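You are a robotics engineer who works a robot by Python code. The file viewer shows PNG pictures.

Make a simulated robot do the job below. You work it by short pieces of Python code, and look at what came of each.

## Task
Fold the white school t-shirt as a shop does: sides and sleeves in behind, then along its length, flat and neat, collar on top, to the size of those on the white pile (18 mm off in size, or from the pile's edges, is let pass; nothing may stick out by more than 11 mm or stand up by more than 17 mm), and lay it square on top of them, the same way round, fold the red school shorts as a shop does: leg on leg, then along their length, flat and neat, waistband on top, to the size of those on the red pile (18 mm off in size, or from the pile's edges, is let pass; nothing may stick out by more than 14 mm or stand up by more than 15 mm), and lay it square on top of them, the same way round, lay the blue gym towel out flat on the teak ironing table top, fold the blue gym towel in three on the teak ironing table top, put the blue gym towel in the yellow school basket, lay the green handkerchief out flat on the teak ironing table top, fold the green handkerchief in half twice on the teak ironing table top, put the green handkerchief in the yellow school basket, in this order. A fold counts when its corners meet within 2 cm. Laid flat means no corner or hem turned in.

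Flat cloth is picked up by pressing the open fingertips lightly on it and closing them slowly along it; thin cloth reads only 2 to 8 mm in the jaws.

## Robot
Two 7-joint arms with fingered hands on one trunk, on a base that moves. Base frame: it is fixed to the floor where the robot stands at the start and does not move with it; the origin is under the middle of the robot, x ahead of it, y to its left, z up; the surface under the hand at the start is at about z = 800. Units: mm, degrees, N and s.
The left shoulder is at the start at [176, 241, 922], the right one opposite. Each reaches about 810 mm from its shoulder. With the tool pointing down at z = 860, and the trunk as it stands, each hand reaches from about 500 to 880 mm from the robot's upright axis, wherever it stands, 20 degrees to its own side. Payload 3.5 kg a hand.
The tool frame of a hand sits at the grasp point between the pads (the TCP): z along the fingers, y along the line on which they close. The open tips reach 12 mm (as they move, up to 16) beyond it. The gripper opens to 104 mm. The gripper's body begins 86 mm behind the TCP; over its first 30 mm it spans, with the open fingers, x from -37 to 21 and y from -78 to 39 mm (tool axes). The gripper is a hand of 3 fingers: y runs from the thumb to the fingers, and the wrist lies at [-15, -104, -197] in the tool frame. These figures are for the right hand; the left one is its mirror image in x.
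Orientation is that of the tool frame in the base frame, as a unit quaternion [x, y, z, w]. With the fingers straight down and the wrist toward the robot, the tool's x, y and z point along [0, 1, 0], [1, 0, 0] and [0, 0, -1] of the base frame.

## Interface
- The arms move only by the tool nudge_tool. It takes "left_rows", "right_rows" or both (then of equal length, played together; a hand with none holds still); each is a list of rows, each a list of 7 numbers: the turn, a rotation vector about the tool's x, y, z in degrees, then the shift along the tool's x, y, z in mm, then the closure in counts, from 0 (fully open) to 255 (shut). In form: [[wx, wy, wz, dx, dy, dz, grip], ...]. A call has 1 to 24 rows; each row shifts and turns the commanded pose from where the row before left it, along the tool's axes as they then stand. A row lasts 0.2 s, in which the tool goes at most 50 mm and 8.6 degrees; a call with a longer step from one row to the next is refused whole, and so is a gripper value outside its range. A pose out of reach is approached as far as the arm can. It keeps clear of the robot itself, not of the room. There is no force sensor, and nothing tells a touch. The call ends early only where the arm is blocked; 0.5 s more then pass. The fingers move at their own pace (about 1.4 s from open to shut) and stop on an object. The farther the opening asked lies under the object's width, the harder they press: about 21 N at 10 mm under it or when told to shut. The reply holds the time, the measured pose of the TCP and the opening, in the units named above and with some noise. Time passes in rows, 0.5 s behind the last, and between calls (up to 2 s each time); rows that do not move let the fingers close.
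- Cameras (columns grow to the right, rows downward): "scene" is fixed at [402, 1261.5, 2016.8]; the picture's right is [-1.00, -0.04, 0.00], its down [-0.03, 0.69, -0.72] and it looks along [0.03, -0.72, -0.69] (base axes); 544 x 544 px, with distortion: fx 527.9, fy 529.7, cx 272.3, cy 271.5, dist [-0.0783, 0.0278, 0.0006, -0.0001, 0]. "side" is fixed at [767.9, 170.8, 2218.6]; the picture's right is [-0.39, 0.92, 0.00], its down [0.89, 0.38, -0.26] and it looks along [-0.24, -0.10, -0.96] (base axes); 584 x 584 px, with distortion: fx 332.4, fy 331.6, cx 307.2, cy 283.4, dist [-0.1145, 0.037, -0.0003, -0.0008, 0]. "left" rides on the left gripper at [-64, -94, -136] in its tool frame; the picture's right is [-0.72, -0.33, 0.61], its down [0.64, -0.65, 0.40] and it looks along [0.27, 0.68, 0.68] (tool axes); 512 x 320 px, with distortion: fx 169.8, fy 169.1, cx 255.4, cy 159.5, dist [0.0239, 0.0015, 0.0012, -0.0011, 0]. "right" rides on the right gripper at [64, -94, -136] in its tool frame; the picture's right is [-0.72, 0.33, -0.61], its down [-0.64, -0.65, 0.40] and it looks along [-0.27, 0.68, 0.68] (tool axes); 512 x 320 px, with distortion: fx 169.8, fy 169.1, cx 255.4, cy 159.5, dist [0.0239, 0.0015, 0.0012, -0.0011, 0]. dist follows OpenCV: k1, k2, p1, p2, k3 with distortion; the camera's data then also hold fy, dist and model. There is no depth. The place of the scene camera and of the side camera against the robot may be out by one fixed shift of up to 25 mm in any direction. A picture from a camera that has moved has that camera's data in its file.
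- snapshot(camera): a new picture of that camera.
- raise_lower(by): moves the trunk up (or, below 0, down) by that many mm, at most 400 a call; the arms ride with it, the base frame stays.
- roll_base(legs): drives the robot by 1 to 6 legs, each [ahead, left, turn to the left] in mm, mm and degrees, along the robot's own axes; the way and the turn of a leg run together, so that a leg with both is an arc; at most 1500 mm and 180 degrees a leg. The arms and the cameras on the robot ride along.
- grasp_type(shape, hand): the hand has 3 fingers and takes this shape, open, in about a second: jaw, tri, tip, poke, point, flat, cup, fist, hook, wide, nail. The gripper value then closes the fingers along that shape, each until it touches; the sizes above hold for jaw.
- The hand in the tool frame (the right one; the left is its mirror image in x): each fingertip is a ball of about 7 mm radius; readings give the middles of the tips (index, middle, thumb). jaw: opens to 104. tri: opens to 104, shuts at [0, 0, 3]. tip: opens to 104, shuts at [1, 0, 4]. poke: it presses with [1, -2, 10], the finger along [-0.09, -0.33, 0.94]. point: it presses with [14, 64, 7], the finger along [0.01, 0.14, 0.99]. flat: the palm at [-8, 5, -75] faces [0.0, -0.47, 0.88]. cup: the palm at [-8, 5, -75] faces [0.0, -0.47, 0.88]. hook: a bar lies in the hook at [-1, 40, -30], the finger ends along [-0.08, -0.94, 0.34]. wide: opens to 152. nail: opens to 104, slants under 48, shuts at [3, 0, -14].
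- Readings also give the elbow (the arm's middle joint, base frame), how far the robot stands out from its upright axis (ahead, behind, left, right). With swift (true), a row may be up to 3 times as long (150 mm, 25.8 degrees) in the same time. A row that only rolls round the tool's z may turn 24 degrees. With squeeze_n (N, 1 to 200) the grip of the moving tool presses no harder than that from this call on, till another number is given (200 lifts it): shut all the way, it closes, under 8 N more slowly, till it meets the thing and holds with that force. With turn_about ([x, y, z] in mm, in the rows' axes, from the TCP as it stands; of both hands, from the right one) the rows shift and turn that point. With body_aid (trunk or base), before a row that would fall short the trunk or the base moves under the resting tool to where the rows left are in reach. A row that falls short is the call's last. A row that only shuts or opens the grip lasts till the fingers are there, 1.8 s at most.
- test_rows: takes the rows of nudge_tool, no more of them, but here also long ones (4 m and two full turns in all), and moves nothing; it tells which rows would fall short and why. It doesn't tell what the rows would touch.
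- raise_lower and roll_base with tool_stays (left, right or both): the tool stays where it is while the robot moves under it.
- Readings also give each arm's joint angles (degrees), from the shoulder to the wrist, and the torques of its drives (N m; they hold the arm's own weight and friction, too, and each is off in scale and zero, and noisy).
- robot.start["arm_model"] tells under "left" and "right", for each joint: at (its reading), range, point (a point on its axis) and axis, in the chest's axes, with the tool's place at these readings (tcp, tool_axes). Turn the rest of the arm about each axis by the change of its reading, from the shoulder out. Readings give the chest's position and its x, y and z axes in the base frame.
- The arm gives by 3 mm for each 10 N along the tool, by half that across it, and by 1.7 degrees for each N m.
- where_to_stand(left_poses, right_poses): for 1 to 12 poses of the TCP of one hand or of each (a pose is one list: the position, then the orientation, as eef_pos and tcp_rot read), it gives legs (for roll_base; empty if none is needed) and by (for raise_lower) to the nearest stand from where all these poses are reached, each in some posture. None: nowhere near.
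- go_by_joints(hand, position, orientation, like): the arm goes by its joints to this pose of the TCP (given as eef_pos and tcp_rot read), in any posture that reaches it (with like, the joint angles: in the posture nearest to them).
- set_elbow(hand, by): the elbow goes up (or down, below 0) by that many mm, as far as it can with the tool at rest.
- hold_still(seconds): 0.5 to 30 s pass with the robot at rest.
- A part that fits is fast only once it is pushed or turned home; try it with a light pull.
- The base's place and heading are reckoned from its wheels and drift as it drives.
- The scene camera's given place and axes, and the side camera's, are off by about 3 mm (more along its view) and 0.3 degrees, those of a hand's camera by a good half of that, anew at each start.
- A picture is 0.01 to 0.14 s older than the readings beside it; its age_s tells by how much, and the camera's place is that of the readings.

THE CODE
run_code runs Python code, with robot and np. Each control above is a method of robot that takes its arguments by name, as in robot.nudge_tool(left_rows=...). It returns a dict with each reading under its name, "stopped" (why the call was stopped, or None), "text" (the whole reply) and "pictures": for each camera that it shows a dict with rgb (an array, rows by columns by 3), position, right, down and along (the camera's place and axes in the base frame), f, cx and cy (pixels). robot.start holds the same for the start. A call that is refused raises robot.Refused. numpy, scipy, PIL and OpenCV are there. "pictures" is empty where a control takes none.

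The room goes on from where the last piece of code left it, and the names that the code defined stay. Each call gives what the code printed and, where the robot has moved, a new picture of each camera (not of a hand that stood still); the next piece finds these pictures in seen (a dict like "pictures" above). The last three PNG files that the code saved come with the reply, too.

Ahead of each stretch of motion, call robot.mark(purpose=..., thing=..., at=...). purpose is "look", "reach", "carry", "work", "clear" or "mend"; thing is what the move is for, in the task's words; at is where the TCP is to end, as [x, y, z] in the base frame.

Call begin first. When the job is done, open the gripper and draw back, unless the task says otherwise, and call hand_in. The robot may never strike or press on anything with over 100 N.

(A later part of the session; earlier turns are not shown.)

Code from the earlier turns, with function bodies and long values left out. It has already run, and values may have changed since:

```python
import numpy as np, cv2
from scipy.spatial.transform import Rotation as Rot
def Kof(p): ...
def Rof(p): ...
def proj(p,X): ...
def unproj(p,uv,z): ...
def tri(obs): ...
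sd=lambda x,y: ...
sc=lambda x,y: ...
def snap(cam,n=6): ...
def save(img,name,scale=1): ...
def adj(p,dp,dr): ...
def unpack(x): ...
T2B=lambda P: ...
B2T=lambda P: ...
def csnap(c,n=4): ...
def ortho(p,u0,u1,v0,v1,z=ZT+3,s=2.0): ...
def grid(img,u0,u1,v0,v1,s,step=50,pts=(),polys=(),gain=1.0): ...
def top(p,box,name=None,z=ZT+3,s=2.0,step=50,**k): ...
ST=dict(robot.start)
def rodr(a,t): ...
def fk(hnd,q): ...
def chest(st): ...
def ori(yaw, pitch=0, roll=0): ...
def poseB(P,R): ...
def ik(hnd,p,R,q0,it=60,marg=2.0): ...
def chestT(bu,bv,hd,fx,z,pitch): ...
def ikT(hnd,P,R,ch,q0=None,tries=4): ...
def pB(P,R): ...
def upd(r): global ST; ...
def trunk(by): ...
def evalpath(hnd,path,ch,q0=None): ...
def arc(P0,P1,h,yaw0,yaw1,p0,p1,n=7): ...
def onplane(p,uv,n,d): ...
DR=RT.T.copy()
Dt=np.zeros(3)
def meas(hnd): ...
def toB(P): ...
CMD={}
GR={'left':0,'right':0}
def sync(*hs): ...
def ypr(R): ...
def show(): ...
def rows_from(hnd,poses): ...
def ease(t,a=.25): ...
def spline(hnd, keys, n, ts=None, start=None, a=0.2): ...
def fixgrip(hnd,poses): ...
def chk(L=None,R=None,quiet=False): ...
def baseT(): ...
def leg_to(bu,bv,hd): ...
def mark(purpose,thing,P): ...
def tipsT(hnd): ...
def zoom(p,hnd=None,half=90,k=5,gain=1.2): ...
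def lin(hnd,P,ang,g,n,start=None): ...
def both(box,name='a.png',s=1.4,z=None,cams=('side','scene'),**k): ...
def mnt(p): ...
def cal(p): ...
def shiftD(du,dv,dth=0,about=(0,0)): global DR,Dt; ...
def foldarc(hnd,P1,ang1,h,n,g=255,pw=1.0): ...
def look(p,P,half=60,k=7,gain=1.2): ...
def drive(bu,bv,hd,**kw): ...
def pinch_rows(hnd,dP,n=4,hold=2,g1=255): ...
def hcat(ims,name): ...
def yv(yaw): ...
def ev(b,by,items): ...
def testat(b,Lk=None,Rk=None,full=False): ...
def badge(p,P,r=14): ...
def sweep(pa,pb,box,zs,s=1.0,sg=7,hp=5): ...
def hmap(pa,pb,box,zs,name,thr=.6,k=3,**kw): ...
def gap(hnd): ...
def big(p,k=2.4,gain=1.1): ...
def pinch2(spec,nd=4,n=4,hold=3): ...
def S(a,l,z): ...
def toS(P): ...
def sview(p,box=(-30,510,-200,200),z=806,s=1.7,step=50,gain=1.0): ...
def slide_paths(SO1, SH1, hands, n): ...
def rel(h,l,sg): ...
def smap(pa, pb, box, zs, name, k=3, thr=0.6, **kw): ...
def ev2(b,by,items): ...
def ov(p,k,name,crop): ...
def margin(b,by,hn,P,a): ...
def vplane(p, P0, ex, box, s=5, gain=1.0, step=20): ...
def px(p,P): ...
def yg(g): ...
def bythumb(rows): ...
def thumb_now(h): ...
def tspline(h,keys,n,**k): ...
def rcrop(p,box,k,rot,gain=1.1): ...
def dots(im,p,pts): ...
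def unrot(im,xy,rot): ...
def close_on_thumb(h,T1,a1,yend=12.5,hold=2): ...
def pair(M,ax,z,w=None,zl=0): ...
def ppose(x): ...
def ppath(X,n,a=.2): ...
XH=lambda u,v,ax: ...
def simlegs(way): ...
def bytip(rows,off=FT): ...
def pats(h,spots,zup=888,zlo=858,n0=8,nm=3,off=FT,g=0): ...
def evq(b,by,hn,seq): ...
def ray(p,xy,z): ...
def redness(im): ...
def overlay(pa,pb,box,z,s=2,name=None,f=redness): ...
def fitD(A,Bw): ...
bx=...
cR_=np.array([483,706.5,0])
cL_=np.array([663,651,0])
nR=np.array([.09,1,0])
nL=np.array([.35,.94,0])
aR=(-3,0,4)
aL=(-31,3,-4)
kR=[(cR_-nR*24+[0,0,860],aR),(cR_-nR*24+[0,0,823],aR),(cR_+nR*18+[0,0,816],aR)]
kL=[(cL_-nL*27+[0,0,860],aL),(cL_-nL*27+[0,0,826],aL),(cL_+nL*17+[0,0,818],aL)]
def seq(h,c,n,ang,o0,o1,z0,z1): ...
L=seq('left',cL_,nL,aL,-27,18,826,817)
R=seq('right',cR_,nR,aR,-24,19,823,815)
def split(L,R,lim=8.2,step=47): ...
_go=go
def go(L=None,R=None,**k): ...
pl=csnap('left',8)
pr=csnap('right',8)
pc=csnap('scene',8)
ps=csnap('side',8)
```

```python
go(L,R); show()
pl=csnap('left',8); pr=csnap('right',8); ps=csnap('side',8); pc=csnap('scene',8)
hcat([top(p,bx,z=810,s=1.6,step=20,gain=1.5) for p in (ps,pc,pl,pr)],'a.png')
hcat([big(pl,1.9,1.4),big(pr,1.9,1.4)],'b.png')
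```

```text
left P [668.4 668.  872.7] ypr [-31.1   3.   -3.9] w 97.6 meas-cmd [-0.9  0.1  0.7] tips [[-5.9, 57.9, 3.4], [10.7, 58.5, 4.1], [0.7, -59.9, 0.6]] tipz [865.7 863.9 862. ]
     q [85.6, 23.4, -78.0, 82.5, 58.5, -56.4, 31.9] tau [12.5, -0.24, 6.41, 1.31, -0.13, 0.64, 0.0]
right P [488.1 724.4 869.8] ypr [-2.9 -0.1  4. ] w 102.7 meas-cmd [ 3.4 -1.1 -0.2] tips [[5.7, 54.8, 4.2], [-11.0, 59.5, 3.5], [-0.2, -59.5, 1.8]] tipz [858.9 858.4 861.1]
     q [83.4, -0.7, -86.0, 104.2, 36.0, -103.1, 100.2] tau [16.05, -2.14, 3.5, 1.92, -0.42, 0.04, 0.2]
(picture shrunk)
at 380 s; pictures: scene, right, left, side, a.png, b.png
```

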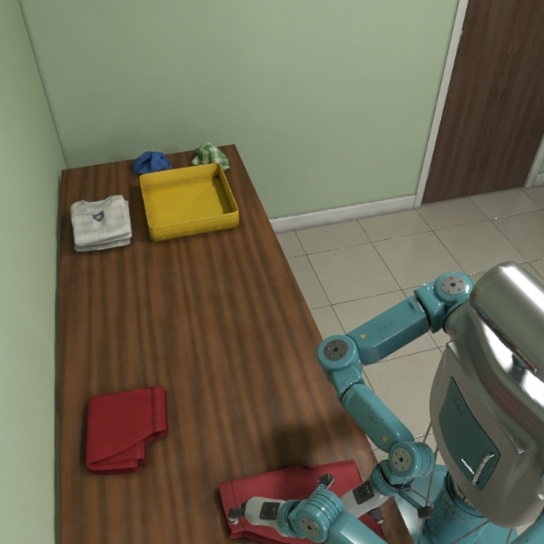

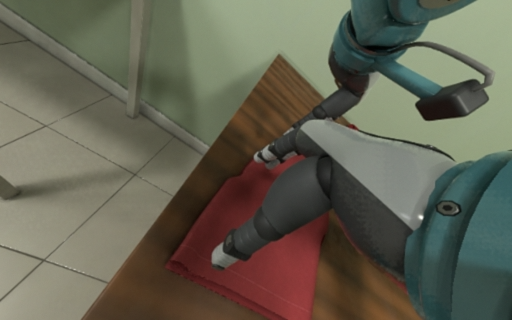

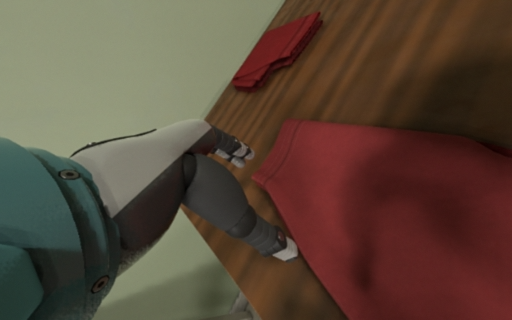

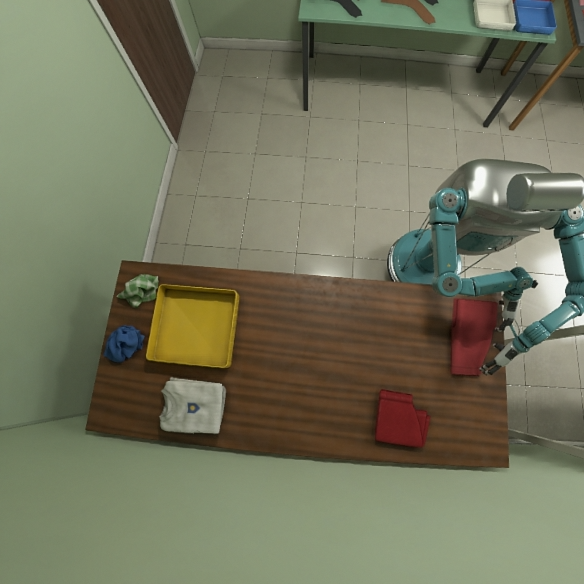

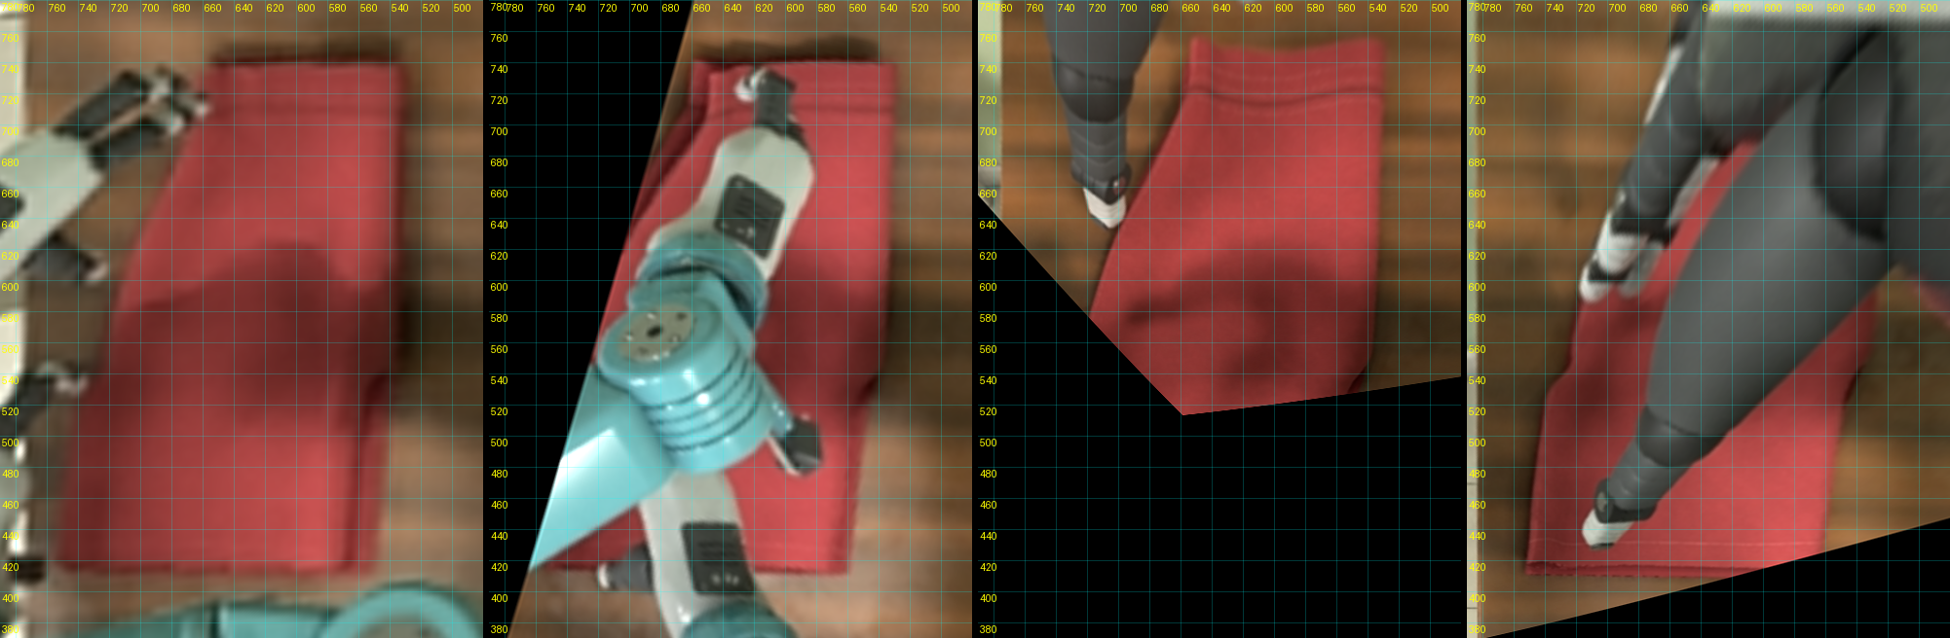

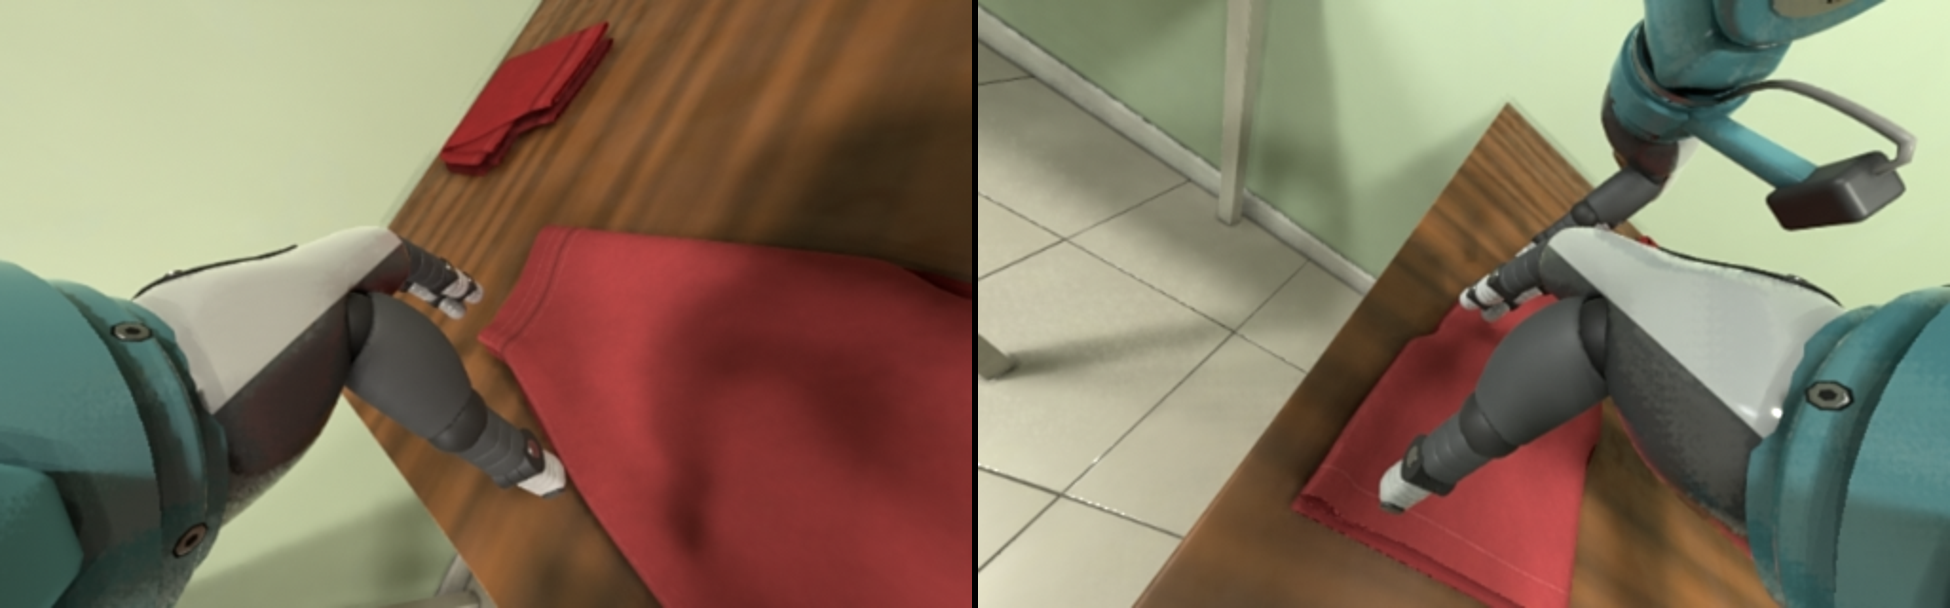

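```python
aL=(-16,1,-3); aR=(-4,0,3)
PLs=np.array([662,563,0.]); PRs=np.array([484,580,0.])
L=spline('left',[(PLs+[0,0,862],aL,0),(PLs+[0,0,818],aL,0)],10); R=spline('right',[(PRs+[0,0,858],aR,0),(PRs+[0,0,815.5],aR,0)],10)
L+=[L[-1],(L[-1][0]+[0,0,1.5],L[-1][1],0)]; R+=[R[-1],(R[-1][0]+[0,0,1],R[-1][1],0)]
if chk(L,R):
    mark('carry','red school shorts',(676,270,819))
    go(L,R); show(); print(tipsT('left'),tipsT('right'))
    pl=csnap('left',4); pr=csnap('right',4)
    hcat([big(pl,1.9,1.4),big(pr,1.9,1.4)],'b.png')
```

```text
left 12 max turn 3.8 max step 26.5
right 12 max turn 0.3 max step 34.5
every row is in reach
left fingertips at the last pose, as now bent (base frame): [[532.0, 717.0, 818.0], [533.0, 734.0, 816.0], [414.0, 723.0, 818.0]]
right fingertips at the last pose, as now bent (base frame): [[353.0, 710.0, 812.0], [361.0, 694.0, 812.0], [243.0, 681.0, 814.0]]
left P [661.2 561.9 820.3] ypr [-16.1   1.1  -3.1] w 97.6 meas-cmd [-0.8 -1.1  0.8] tips [[-5.9, 57.9, 3.4], [10.7, 58.5, 4.1], [0.7, -59.9, 0.6]] tipz [811.4 809.8 811.5]
     q [82.7, 1.6, -83.1, 66.6, 41.2, -62.1, 56.9] tau [13.3, -0.65, 5.74, 1.8, -0.33, 0.24, 0.08]
right P [487.4 579.8 816.1] ypr [-4.  -0.1  3.3] w 102.8 meas-cmd [ 3.4 -0.2 -0.4] tips [[5.7, 54.8, 4.2], [-11.0, 59.5, 3.5], [0.2, -59.4, 1.1]] tipz [805.1 804.8 808.2]
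     q [77.2, 27.1, -90.1, 124.4, 28.9, -96.2, 98.8] tau [14.79, -1.17, 3.32, 2.48, -0.33, 0.07, 0.08]
[[715.19283496 540.02559337 818.3754158 ]
 [720.36792176 555.74619711 816.79709561]
 [603.81323283 579.04885792 818.47056177]] [[542.45712368 581.96401066 812.09019176]
 [545.99088241 564.96662535 811.82290563]
 [428.14594418 584.19666969 815.16744295]]
at 385 s; pictures: scene, right, left, side, b.png
```

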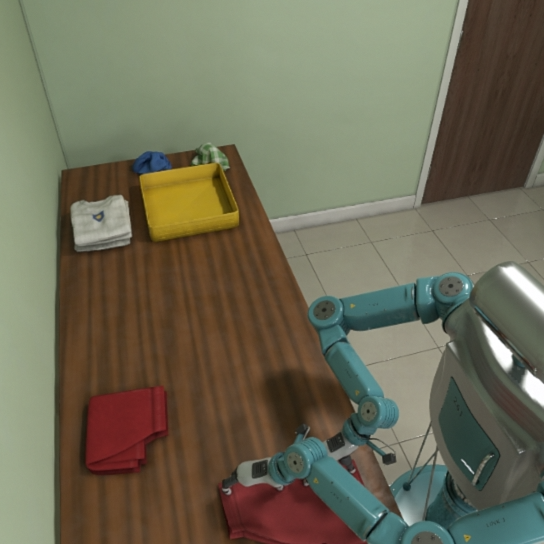

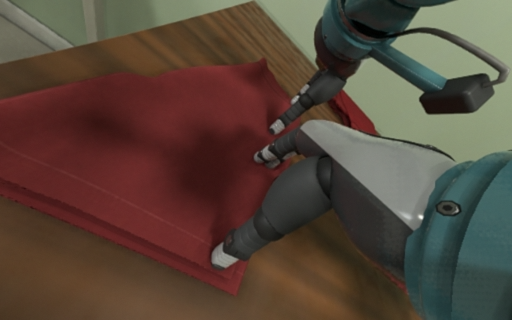

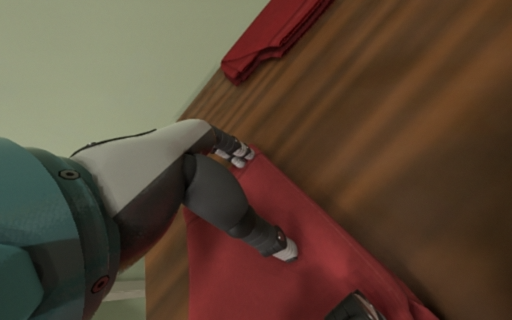

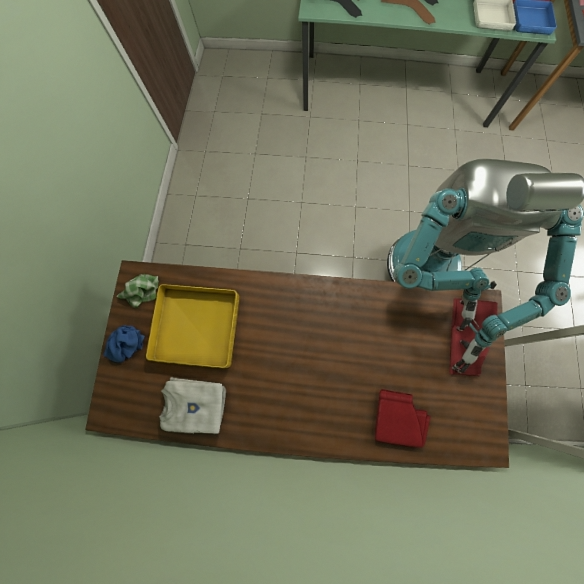

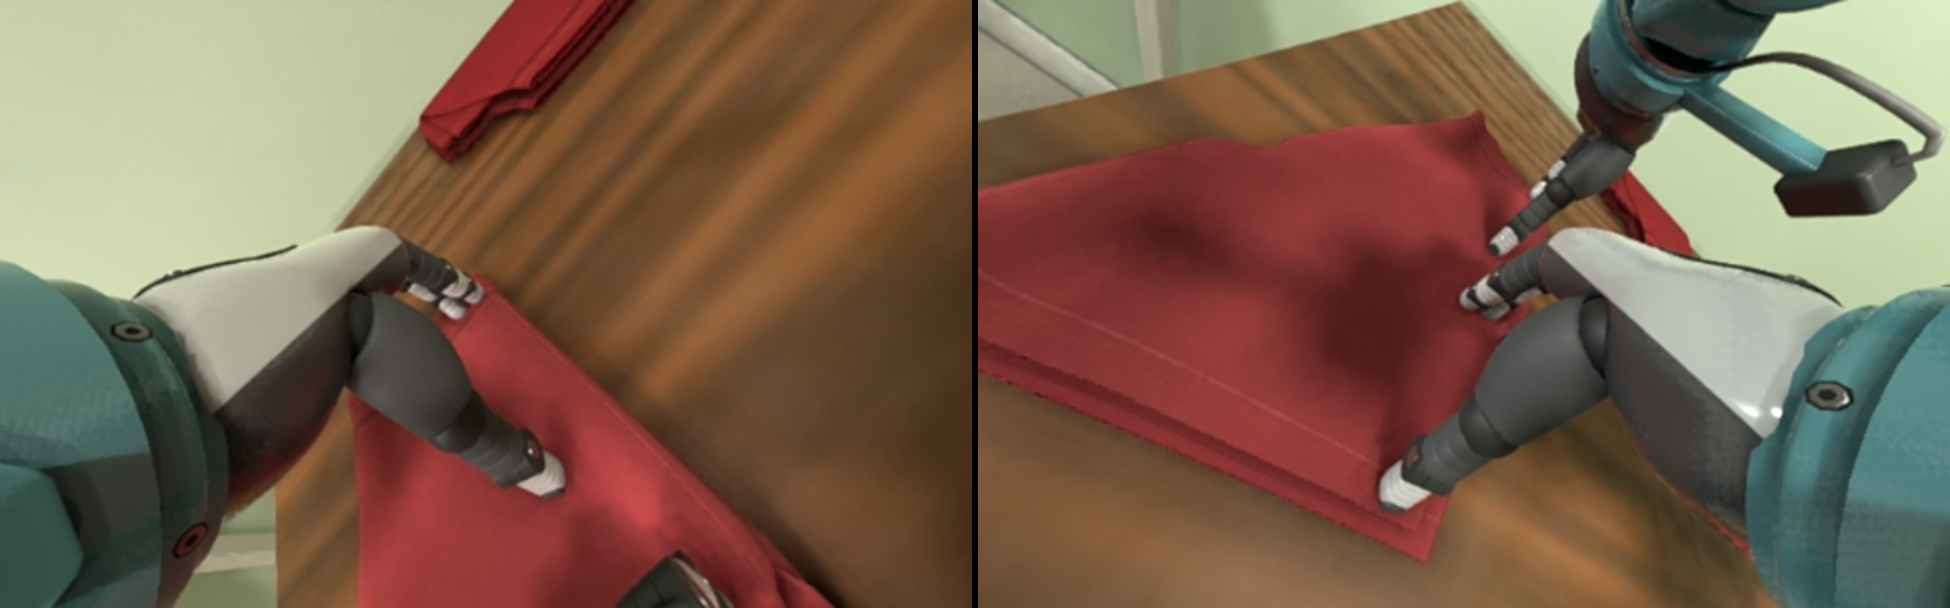

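```python
bu,bv,hd=baseT(); Rm=Rot.from_euler('z',-3.5,degrees=True).as_matrix()[:2,:2]
b1=np.array([749,237])+Rm@(np.array([bu,bv])-[738,533]); print(b1)
drive(b1[0],b1[1],hd-3.5); show()
pl=csnap('left',6); pr=csnap('right',6); ps=csnap('side',8); pc=csnap('scene',8)
bx=(380,1060,190,520)
hcat([top(p,bx,z=810,s=1.4,step=20,gain=1.5) for p in (ps,pc,pl,pr)],'a.png')
```

```text
[ 61.7972721  377.20155896]
base [ 59.5 386.9  -3.6] t 389.3
left P [673.6 274.  818.7] ypr [-19.8   1.   -3. ] w 97.6 meas-cmd [0. 0. 0.] tips [[-5.9, 57.9, 3.4], [10.7, 58.5, 4.1], [0.7, -59.9, 0.6]] tipz [809.6 808.1 810. ]
     q [82.8, 1.7, -83.1, 66.6, 41.3, -62.1, 56.9] tau [12.83, -1.84, 5.47, 1.56, -0.44, 0.41, 0.08]
right P [499.7 302.2 816.3] ypr [-7.7 -0.1  3.1] w 102.8 meas-cmd [0. 0. 0.] tips [[5.7, 54.8, 4.2], [-11.0, 59.5, 3.5], [0.2, -59.4, 1.1]] tipz [805.3 805.1 808.3]
     q [77.2, 27.0, -90.1, 124.3, 29.0, -96.3, 98.7] tau [15.59, -0.85, 3.42, 2.71, -0.5, -0.01, 0.14]
at 390 s; pictures: scene, right, left, side, a.png
```

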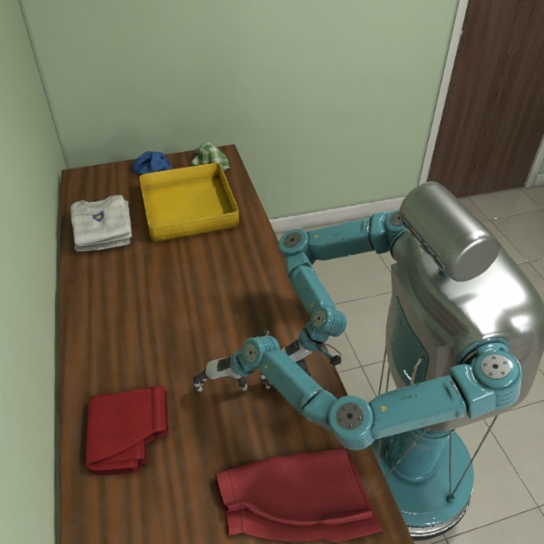

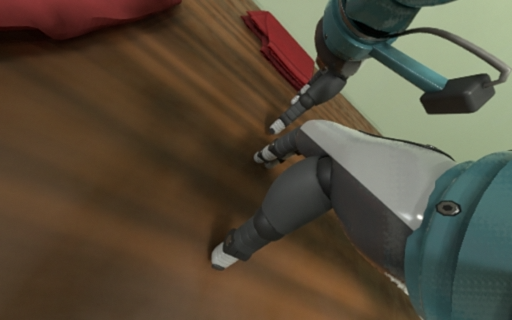

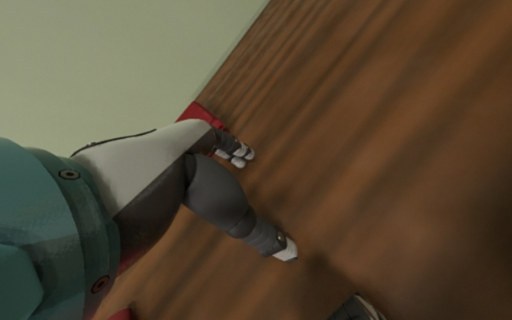

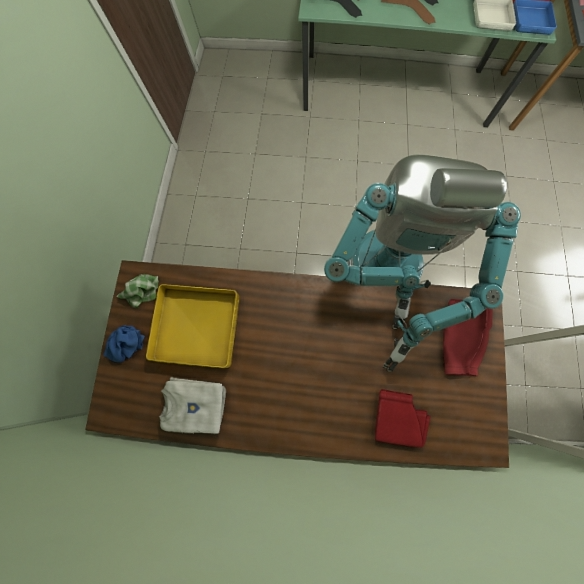

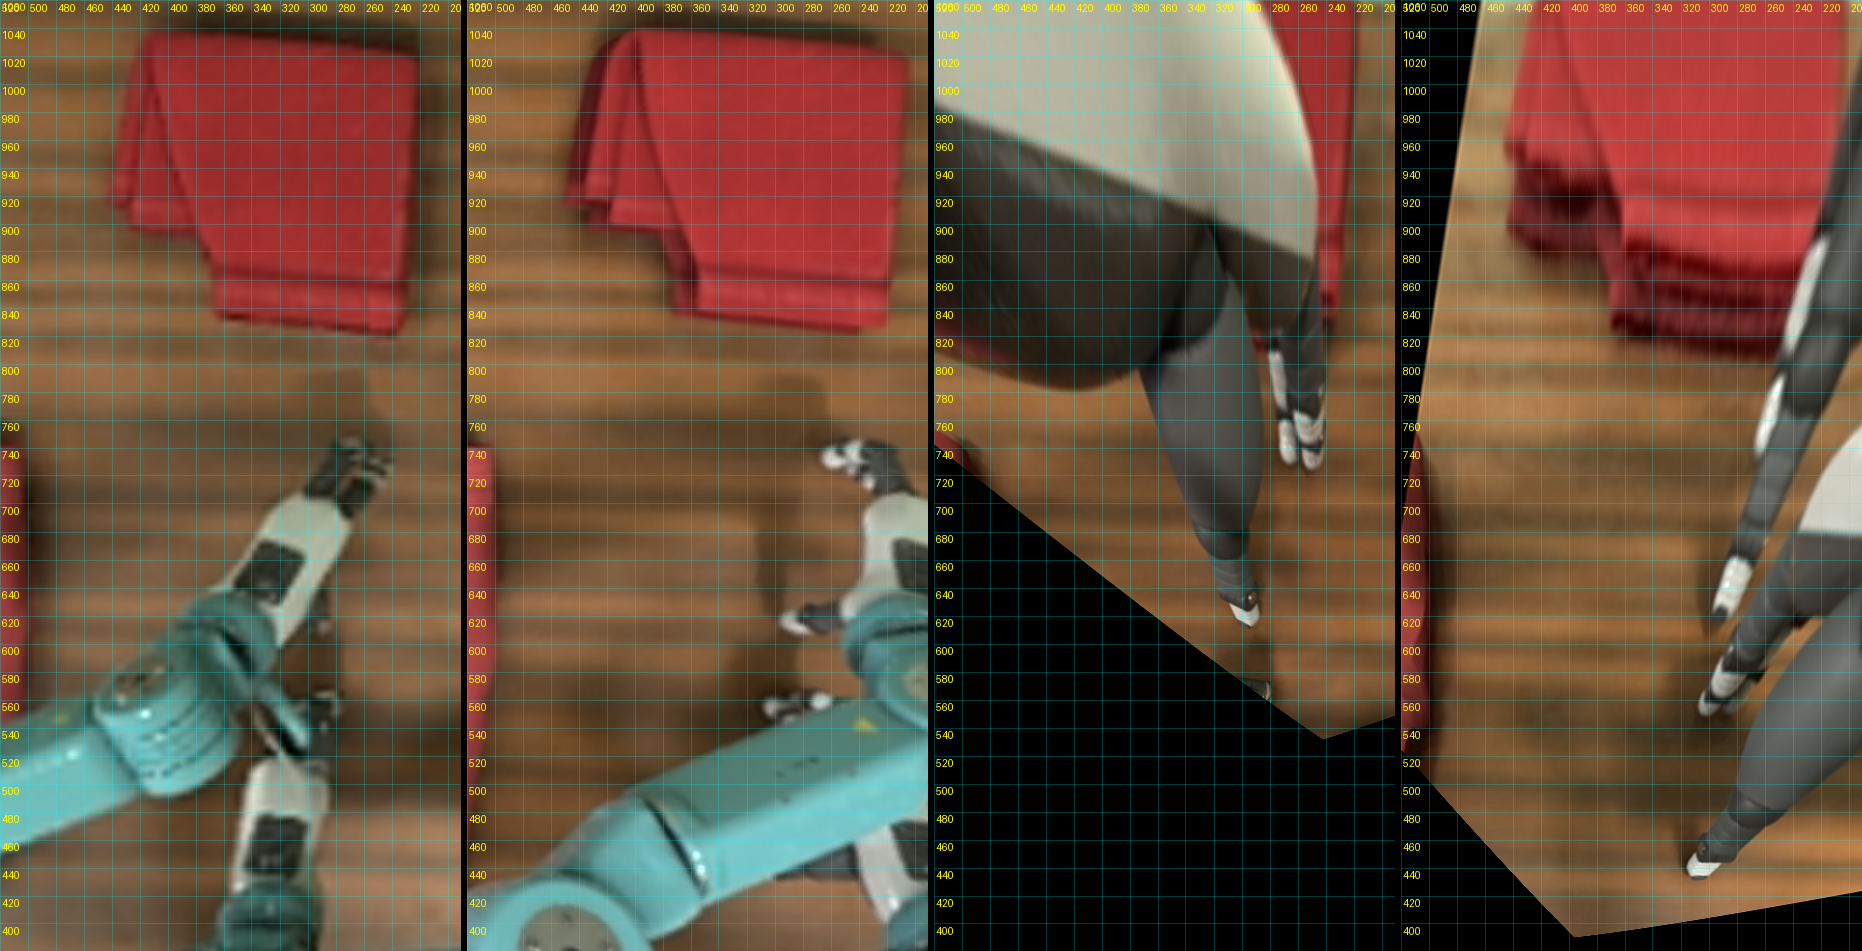

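```python
ps=csnap('side',12); pc=csnap('scene',12)
bx=(380,780,470,790)
hcat([top(p,bx,z=812,s=2.4,step=20,gain=1.5) for p in (ps,pc)],'a.png')
look(pc,np.array([570,620,810.]),95,6,1.6).save('b.png')
```

```text
at 393 s; pictures: a.png, b.png
```

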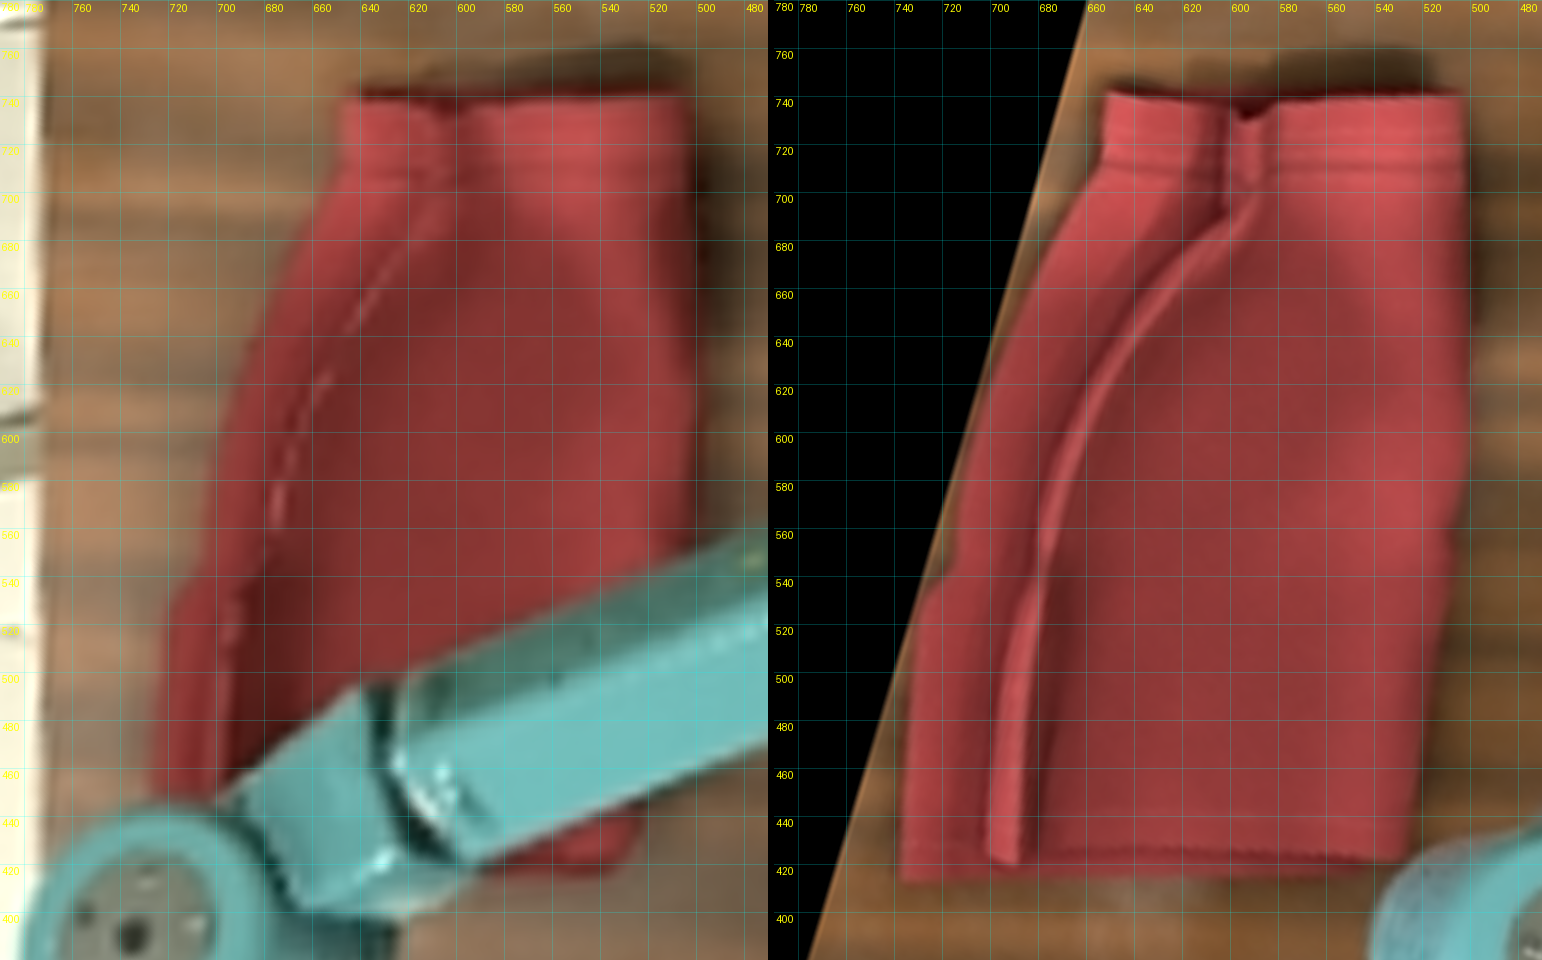

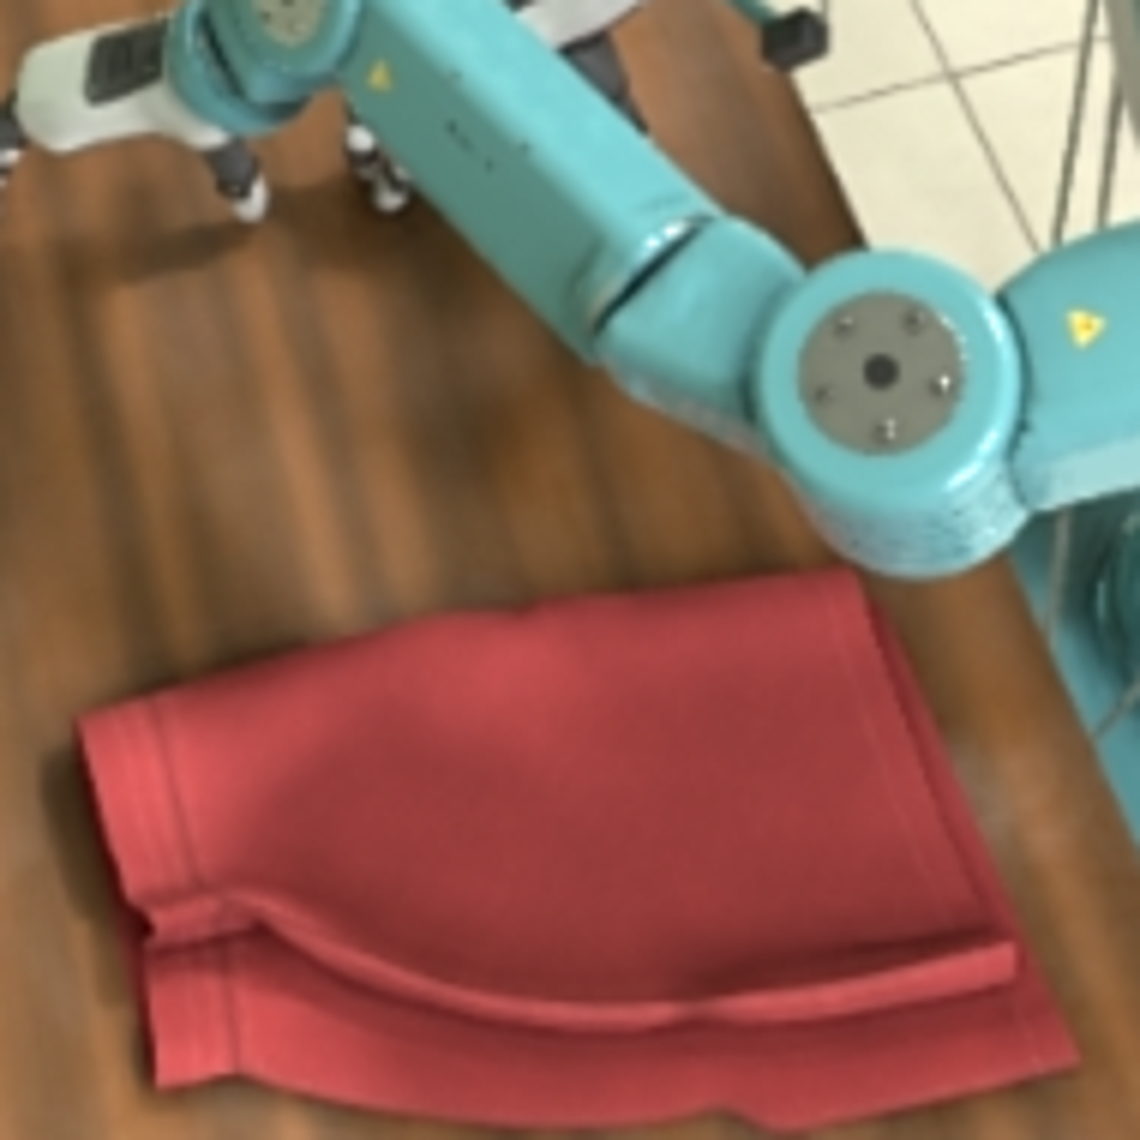

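```python
mark('mend','red school shorts',(666,590,820))
L=spline('left',[(CMD['left'][0]+[0,40,60],(-30,2,-4),0)],4); R=spline('right',[(CMD['right'][0]+[0,25,55],(-12,0,4),0)],4)
go(L,R)
drive(44,615,0); show()
pl=csnap('left',6); pr=csnap('right',6); ps=csnap('side',8); pc=csnap('scene',8)
hcat([top(p,bx,z=808,s=1.55,step=20,gain=1.5) for p in (ps,pc,pl,pr)],'a.png')
hcat([big(pl,1.9,1.4),big(pr,1.9,1.4)],'b.png')
```

```text
base [4.100e+01 6.111e+02 1.000e-01] t 396.3
left P [662.9 576.4 877.7] ypr [-26.4   2.1  -4. ] w 97.6 meas-cmd [0. 0. 0.] tips [[-5.9, 57.9, 3.4], [10.7, 58.5, 4.1], [0.7, -59.9, 0.6]] tipz [869.8 868.  867.9]
     q [86.6, 12.6, -78.4, 78.2, 51.7, -62.3, 43.3] tau [13.61, -0.02, 6.31, 1.64, -0.32, 0.55, 0.09]
right P [488.1 582.3 871. ] ypr [-8.1 -0.1  4. ] w 102.8 meas-cmd [0. 0. 0.] tips [[5.7, 54.8, 4.2], [-11.0, 59.5, 3.5], [0.2, -59.4, 1.1]] tipz [860.1 859.6 863.1]
     q [80.6, 20.0, -83.1, 124.4, 35.8, -107.0, 101.8] tau [15.17, -1.07, 3.5, 2.22, -0.49, -0.07, 0.15]
(picture shrunk)
at 397 s; pictures: scene, right, left, side, a.png, b.png
```

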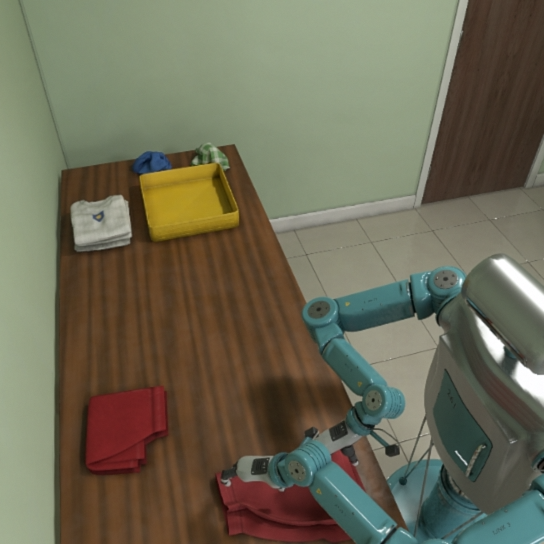

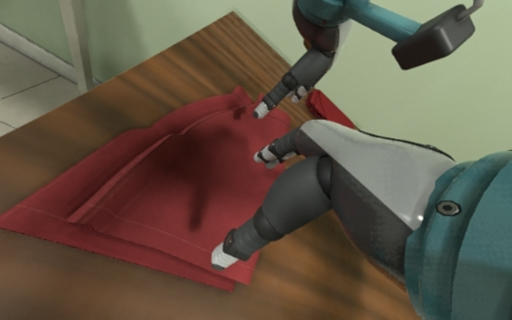

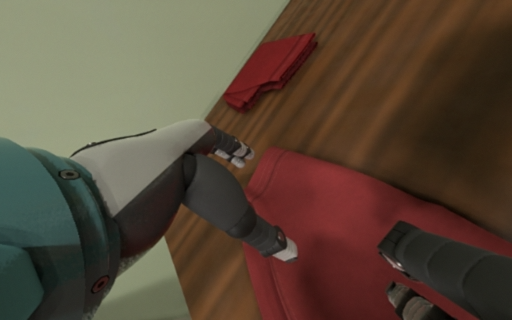

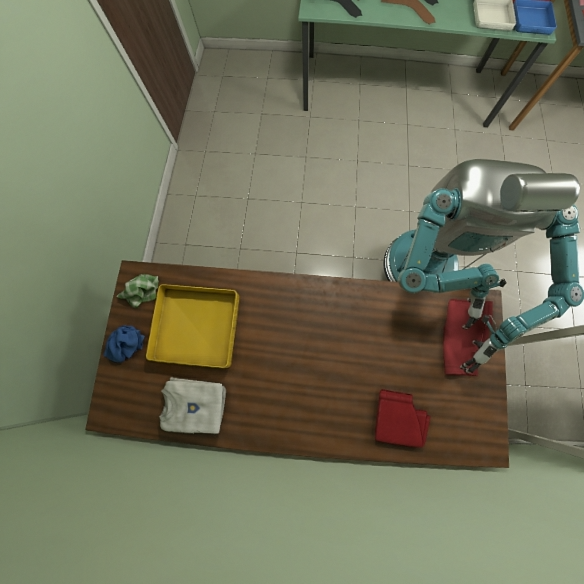

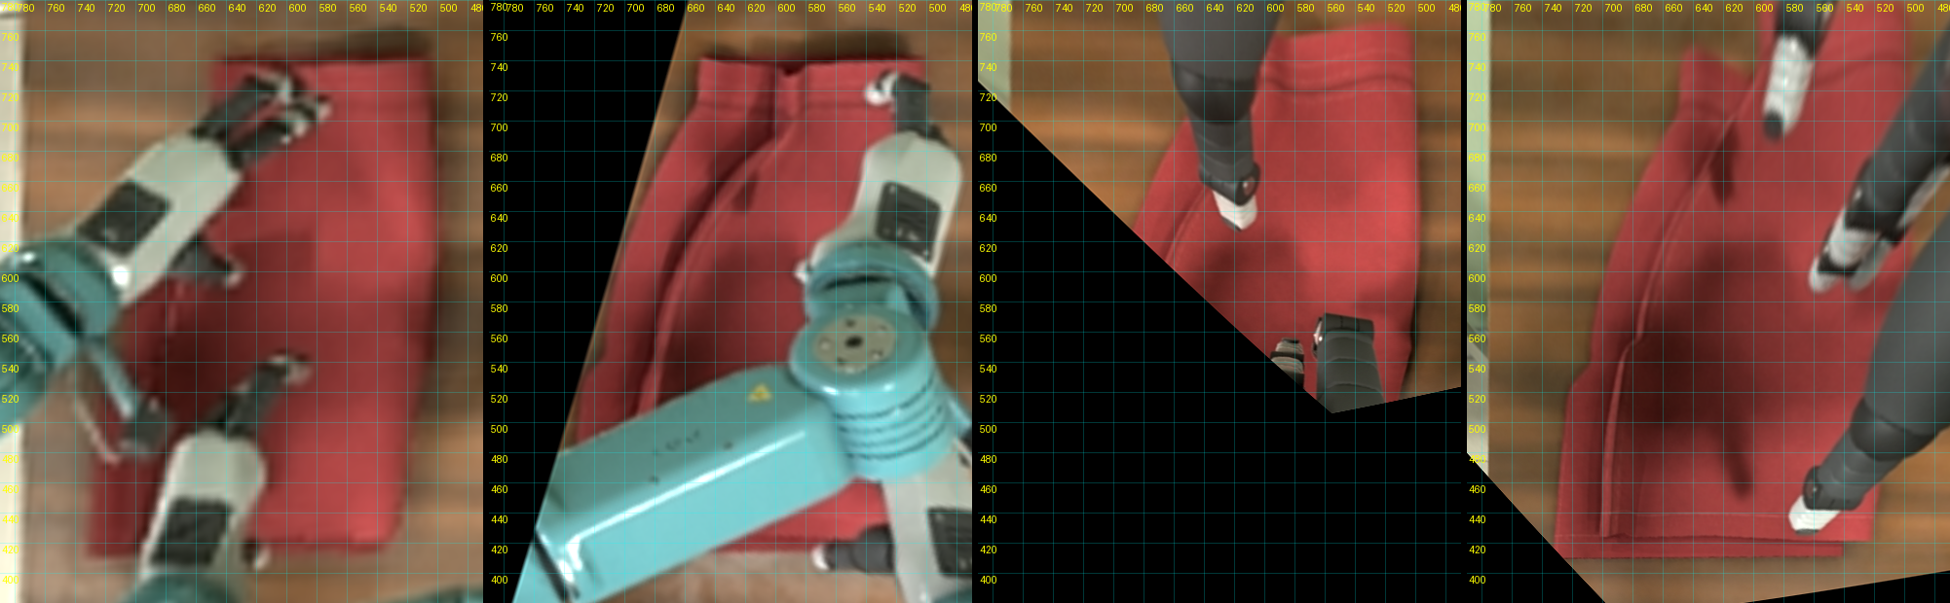

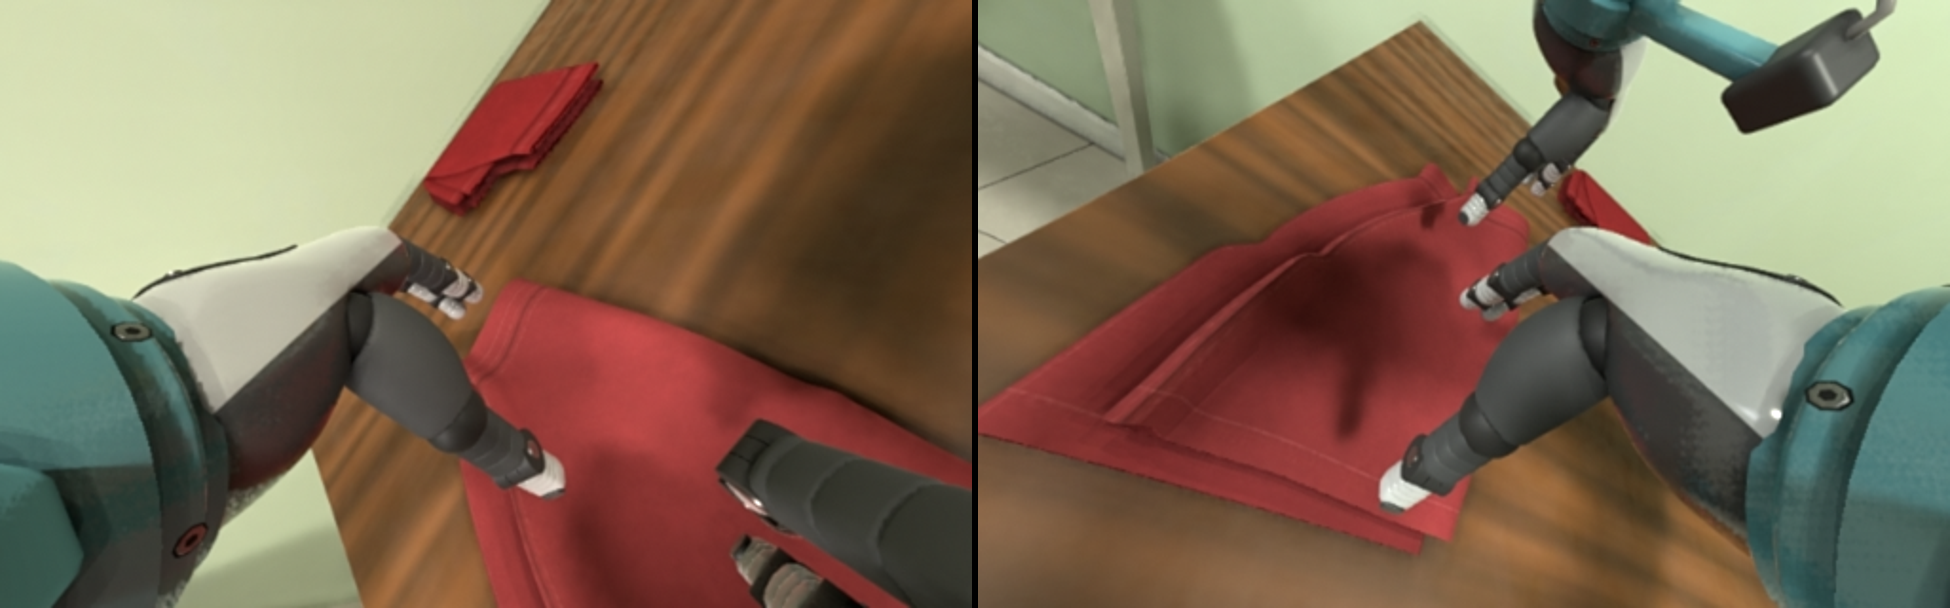

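```python
aL=(-26,3.5,-3); aR=(-6,1,3)
PLs=np.array([663,580,818.]); PRs=np.array([490,625,816.])
L=spline('left',[(PLs+[0,0,25],aL,0),(PLs,aL,0)],6); R=spline('right',[(PRs+[0,-3,25],aR,0),(PRs,aR,0)],6)
for t in (0,.12,.32,.55,.78,.94,1):
    L.append((PLs+[0,38*t,0],ori(*aL),0)); R.append((PRs+[-3*t,30*t,0],ori(*aR),0))
go(L,R); show()
pl=csnap('left',6); pr=csnap('right',6); ps=csnap('side',8); pc=csnap('scene',8)
hcat([top(p,bx,z=810,s=1.55,step=20,gain=1.5) for p in (ps,pc,pl,pr)],'a.png')
hcat([big(pl,1.9,1.4),big(pr,1.9,1.4)],'b.png')
```

```text
left P [661.7 618.8 819.1] ypr [-26.    3.4  -3.3] w 97.6 meas-cmd [-1.3  0.8  1.1] tips [[-5.9, 57.9, 3.4], [10.7, 58.5, 4.1], [0.7, -59.9, 0.6]] tipz [812.5 810.8 807.9]
     q [80.5, 19.1, -81.1, 81.5, 46.1, -55.3, 44.2] tau [12.52, -0.42, 6.09, 1.18, -0.3, 0.39, 0.07]
right P [488.  654.7 817.2] ypr [-6.3  1.2  3.2] w 102.8 meas-cmd [ 1.  -0.3  1.2] tips [[5.7, 54.8, 4.2], [-10.8, 60.2, 4.2], [0.2, -59.4, 1.1]] tipz [807.4 806.6 807.9]
     q [76.5, 6.7, -90.3, 109.6, 27.6, -102.7, 103.0] tau [14.76, -2.89, 3.31, 2.79, -0.46, 0.15, 0.19]
(picture shrunk)
at 403 s; pictures: scene, right, left, side, a.png, b.png
```

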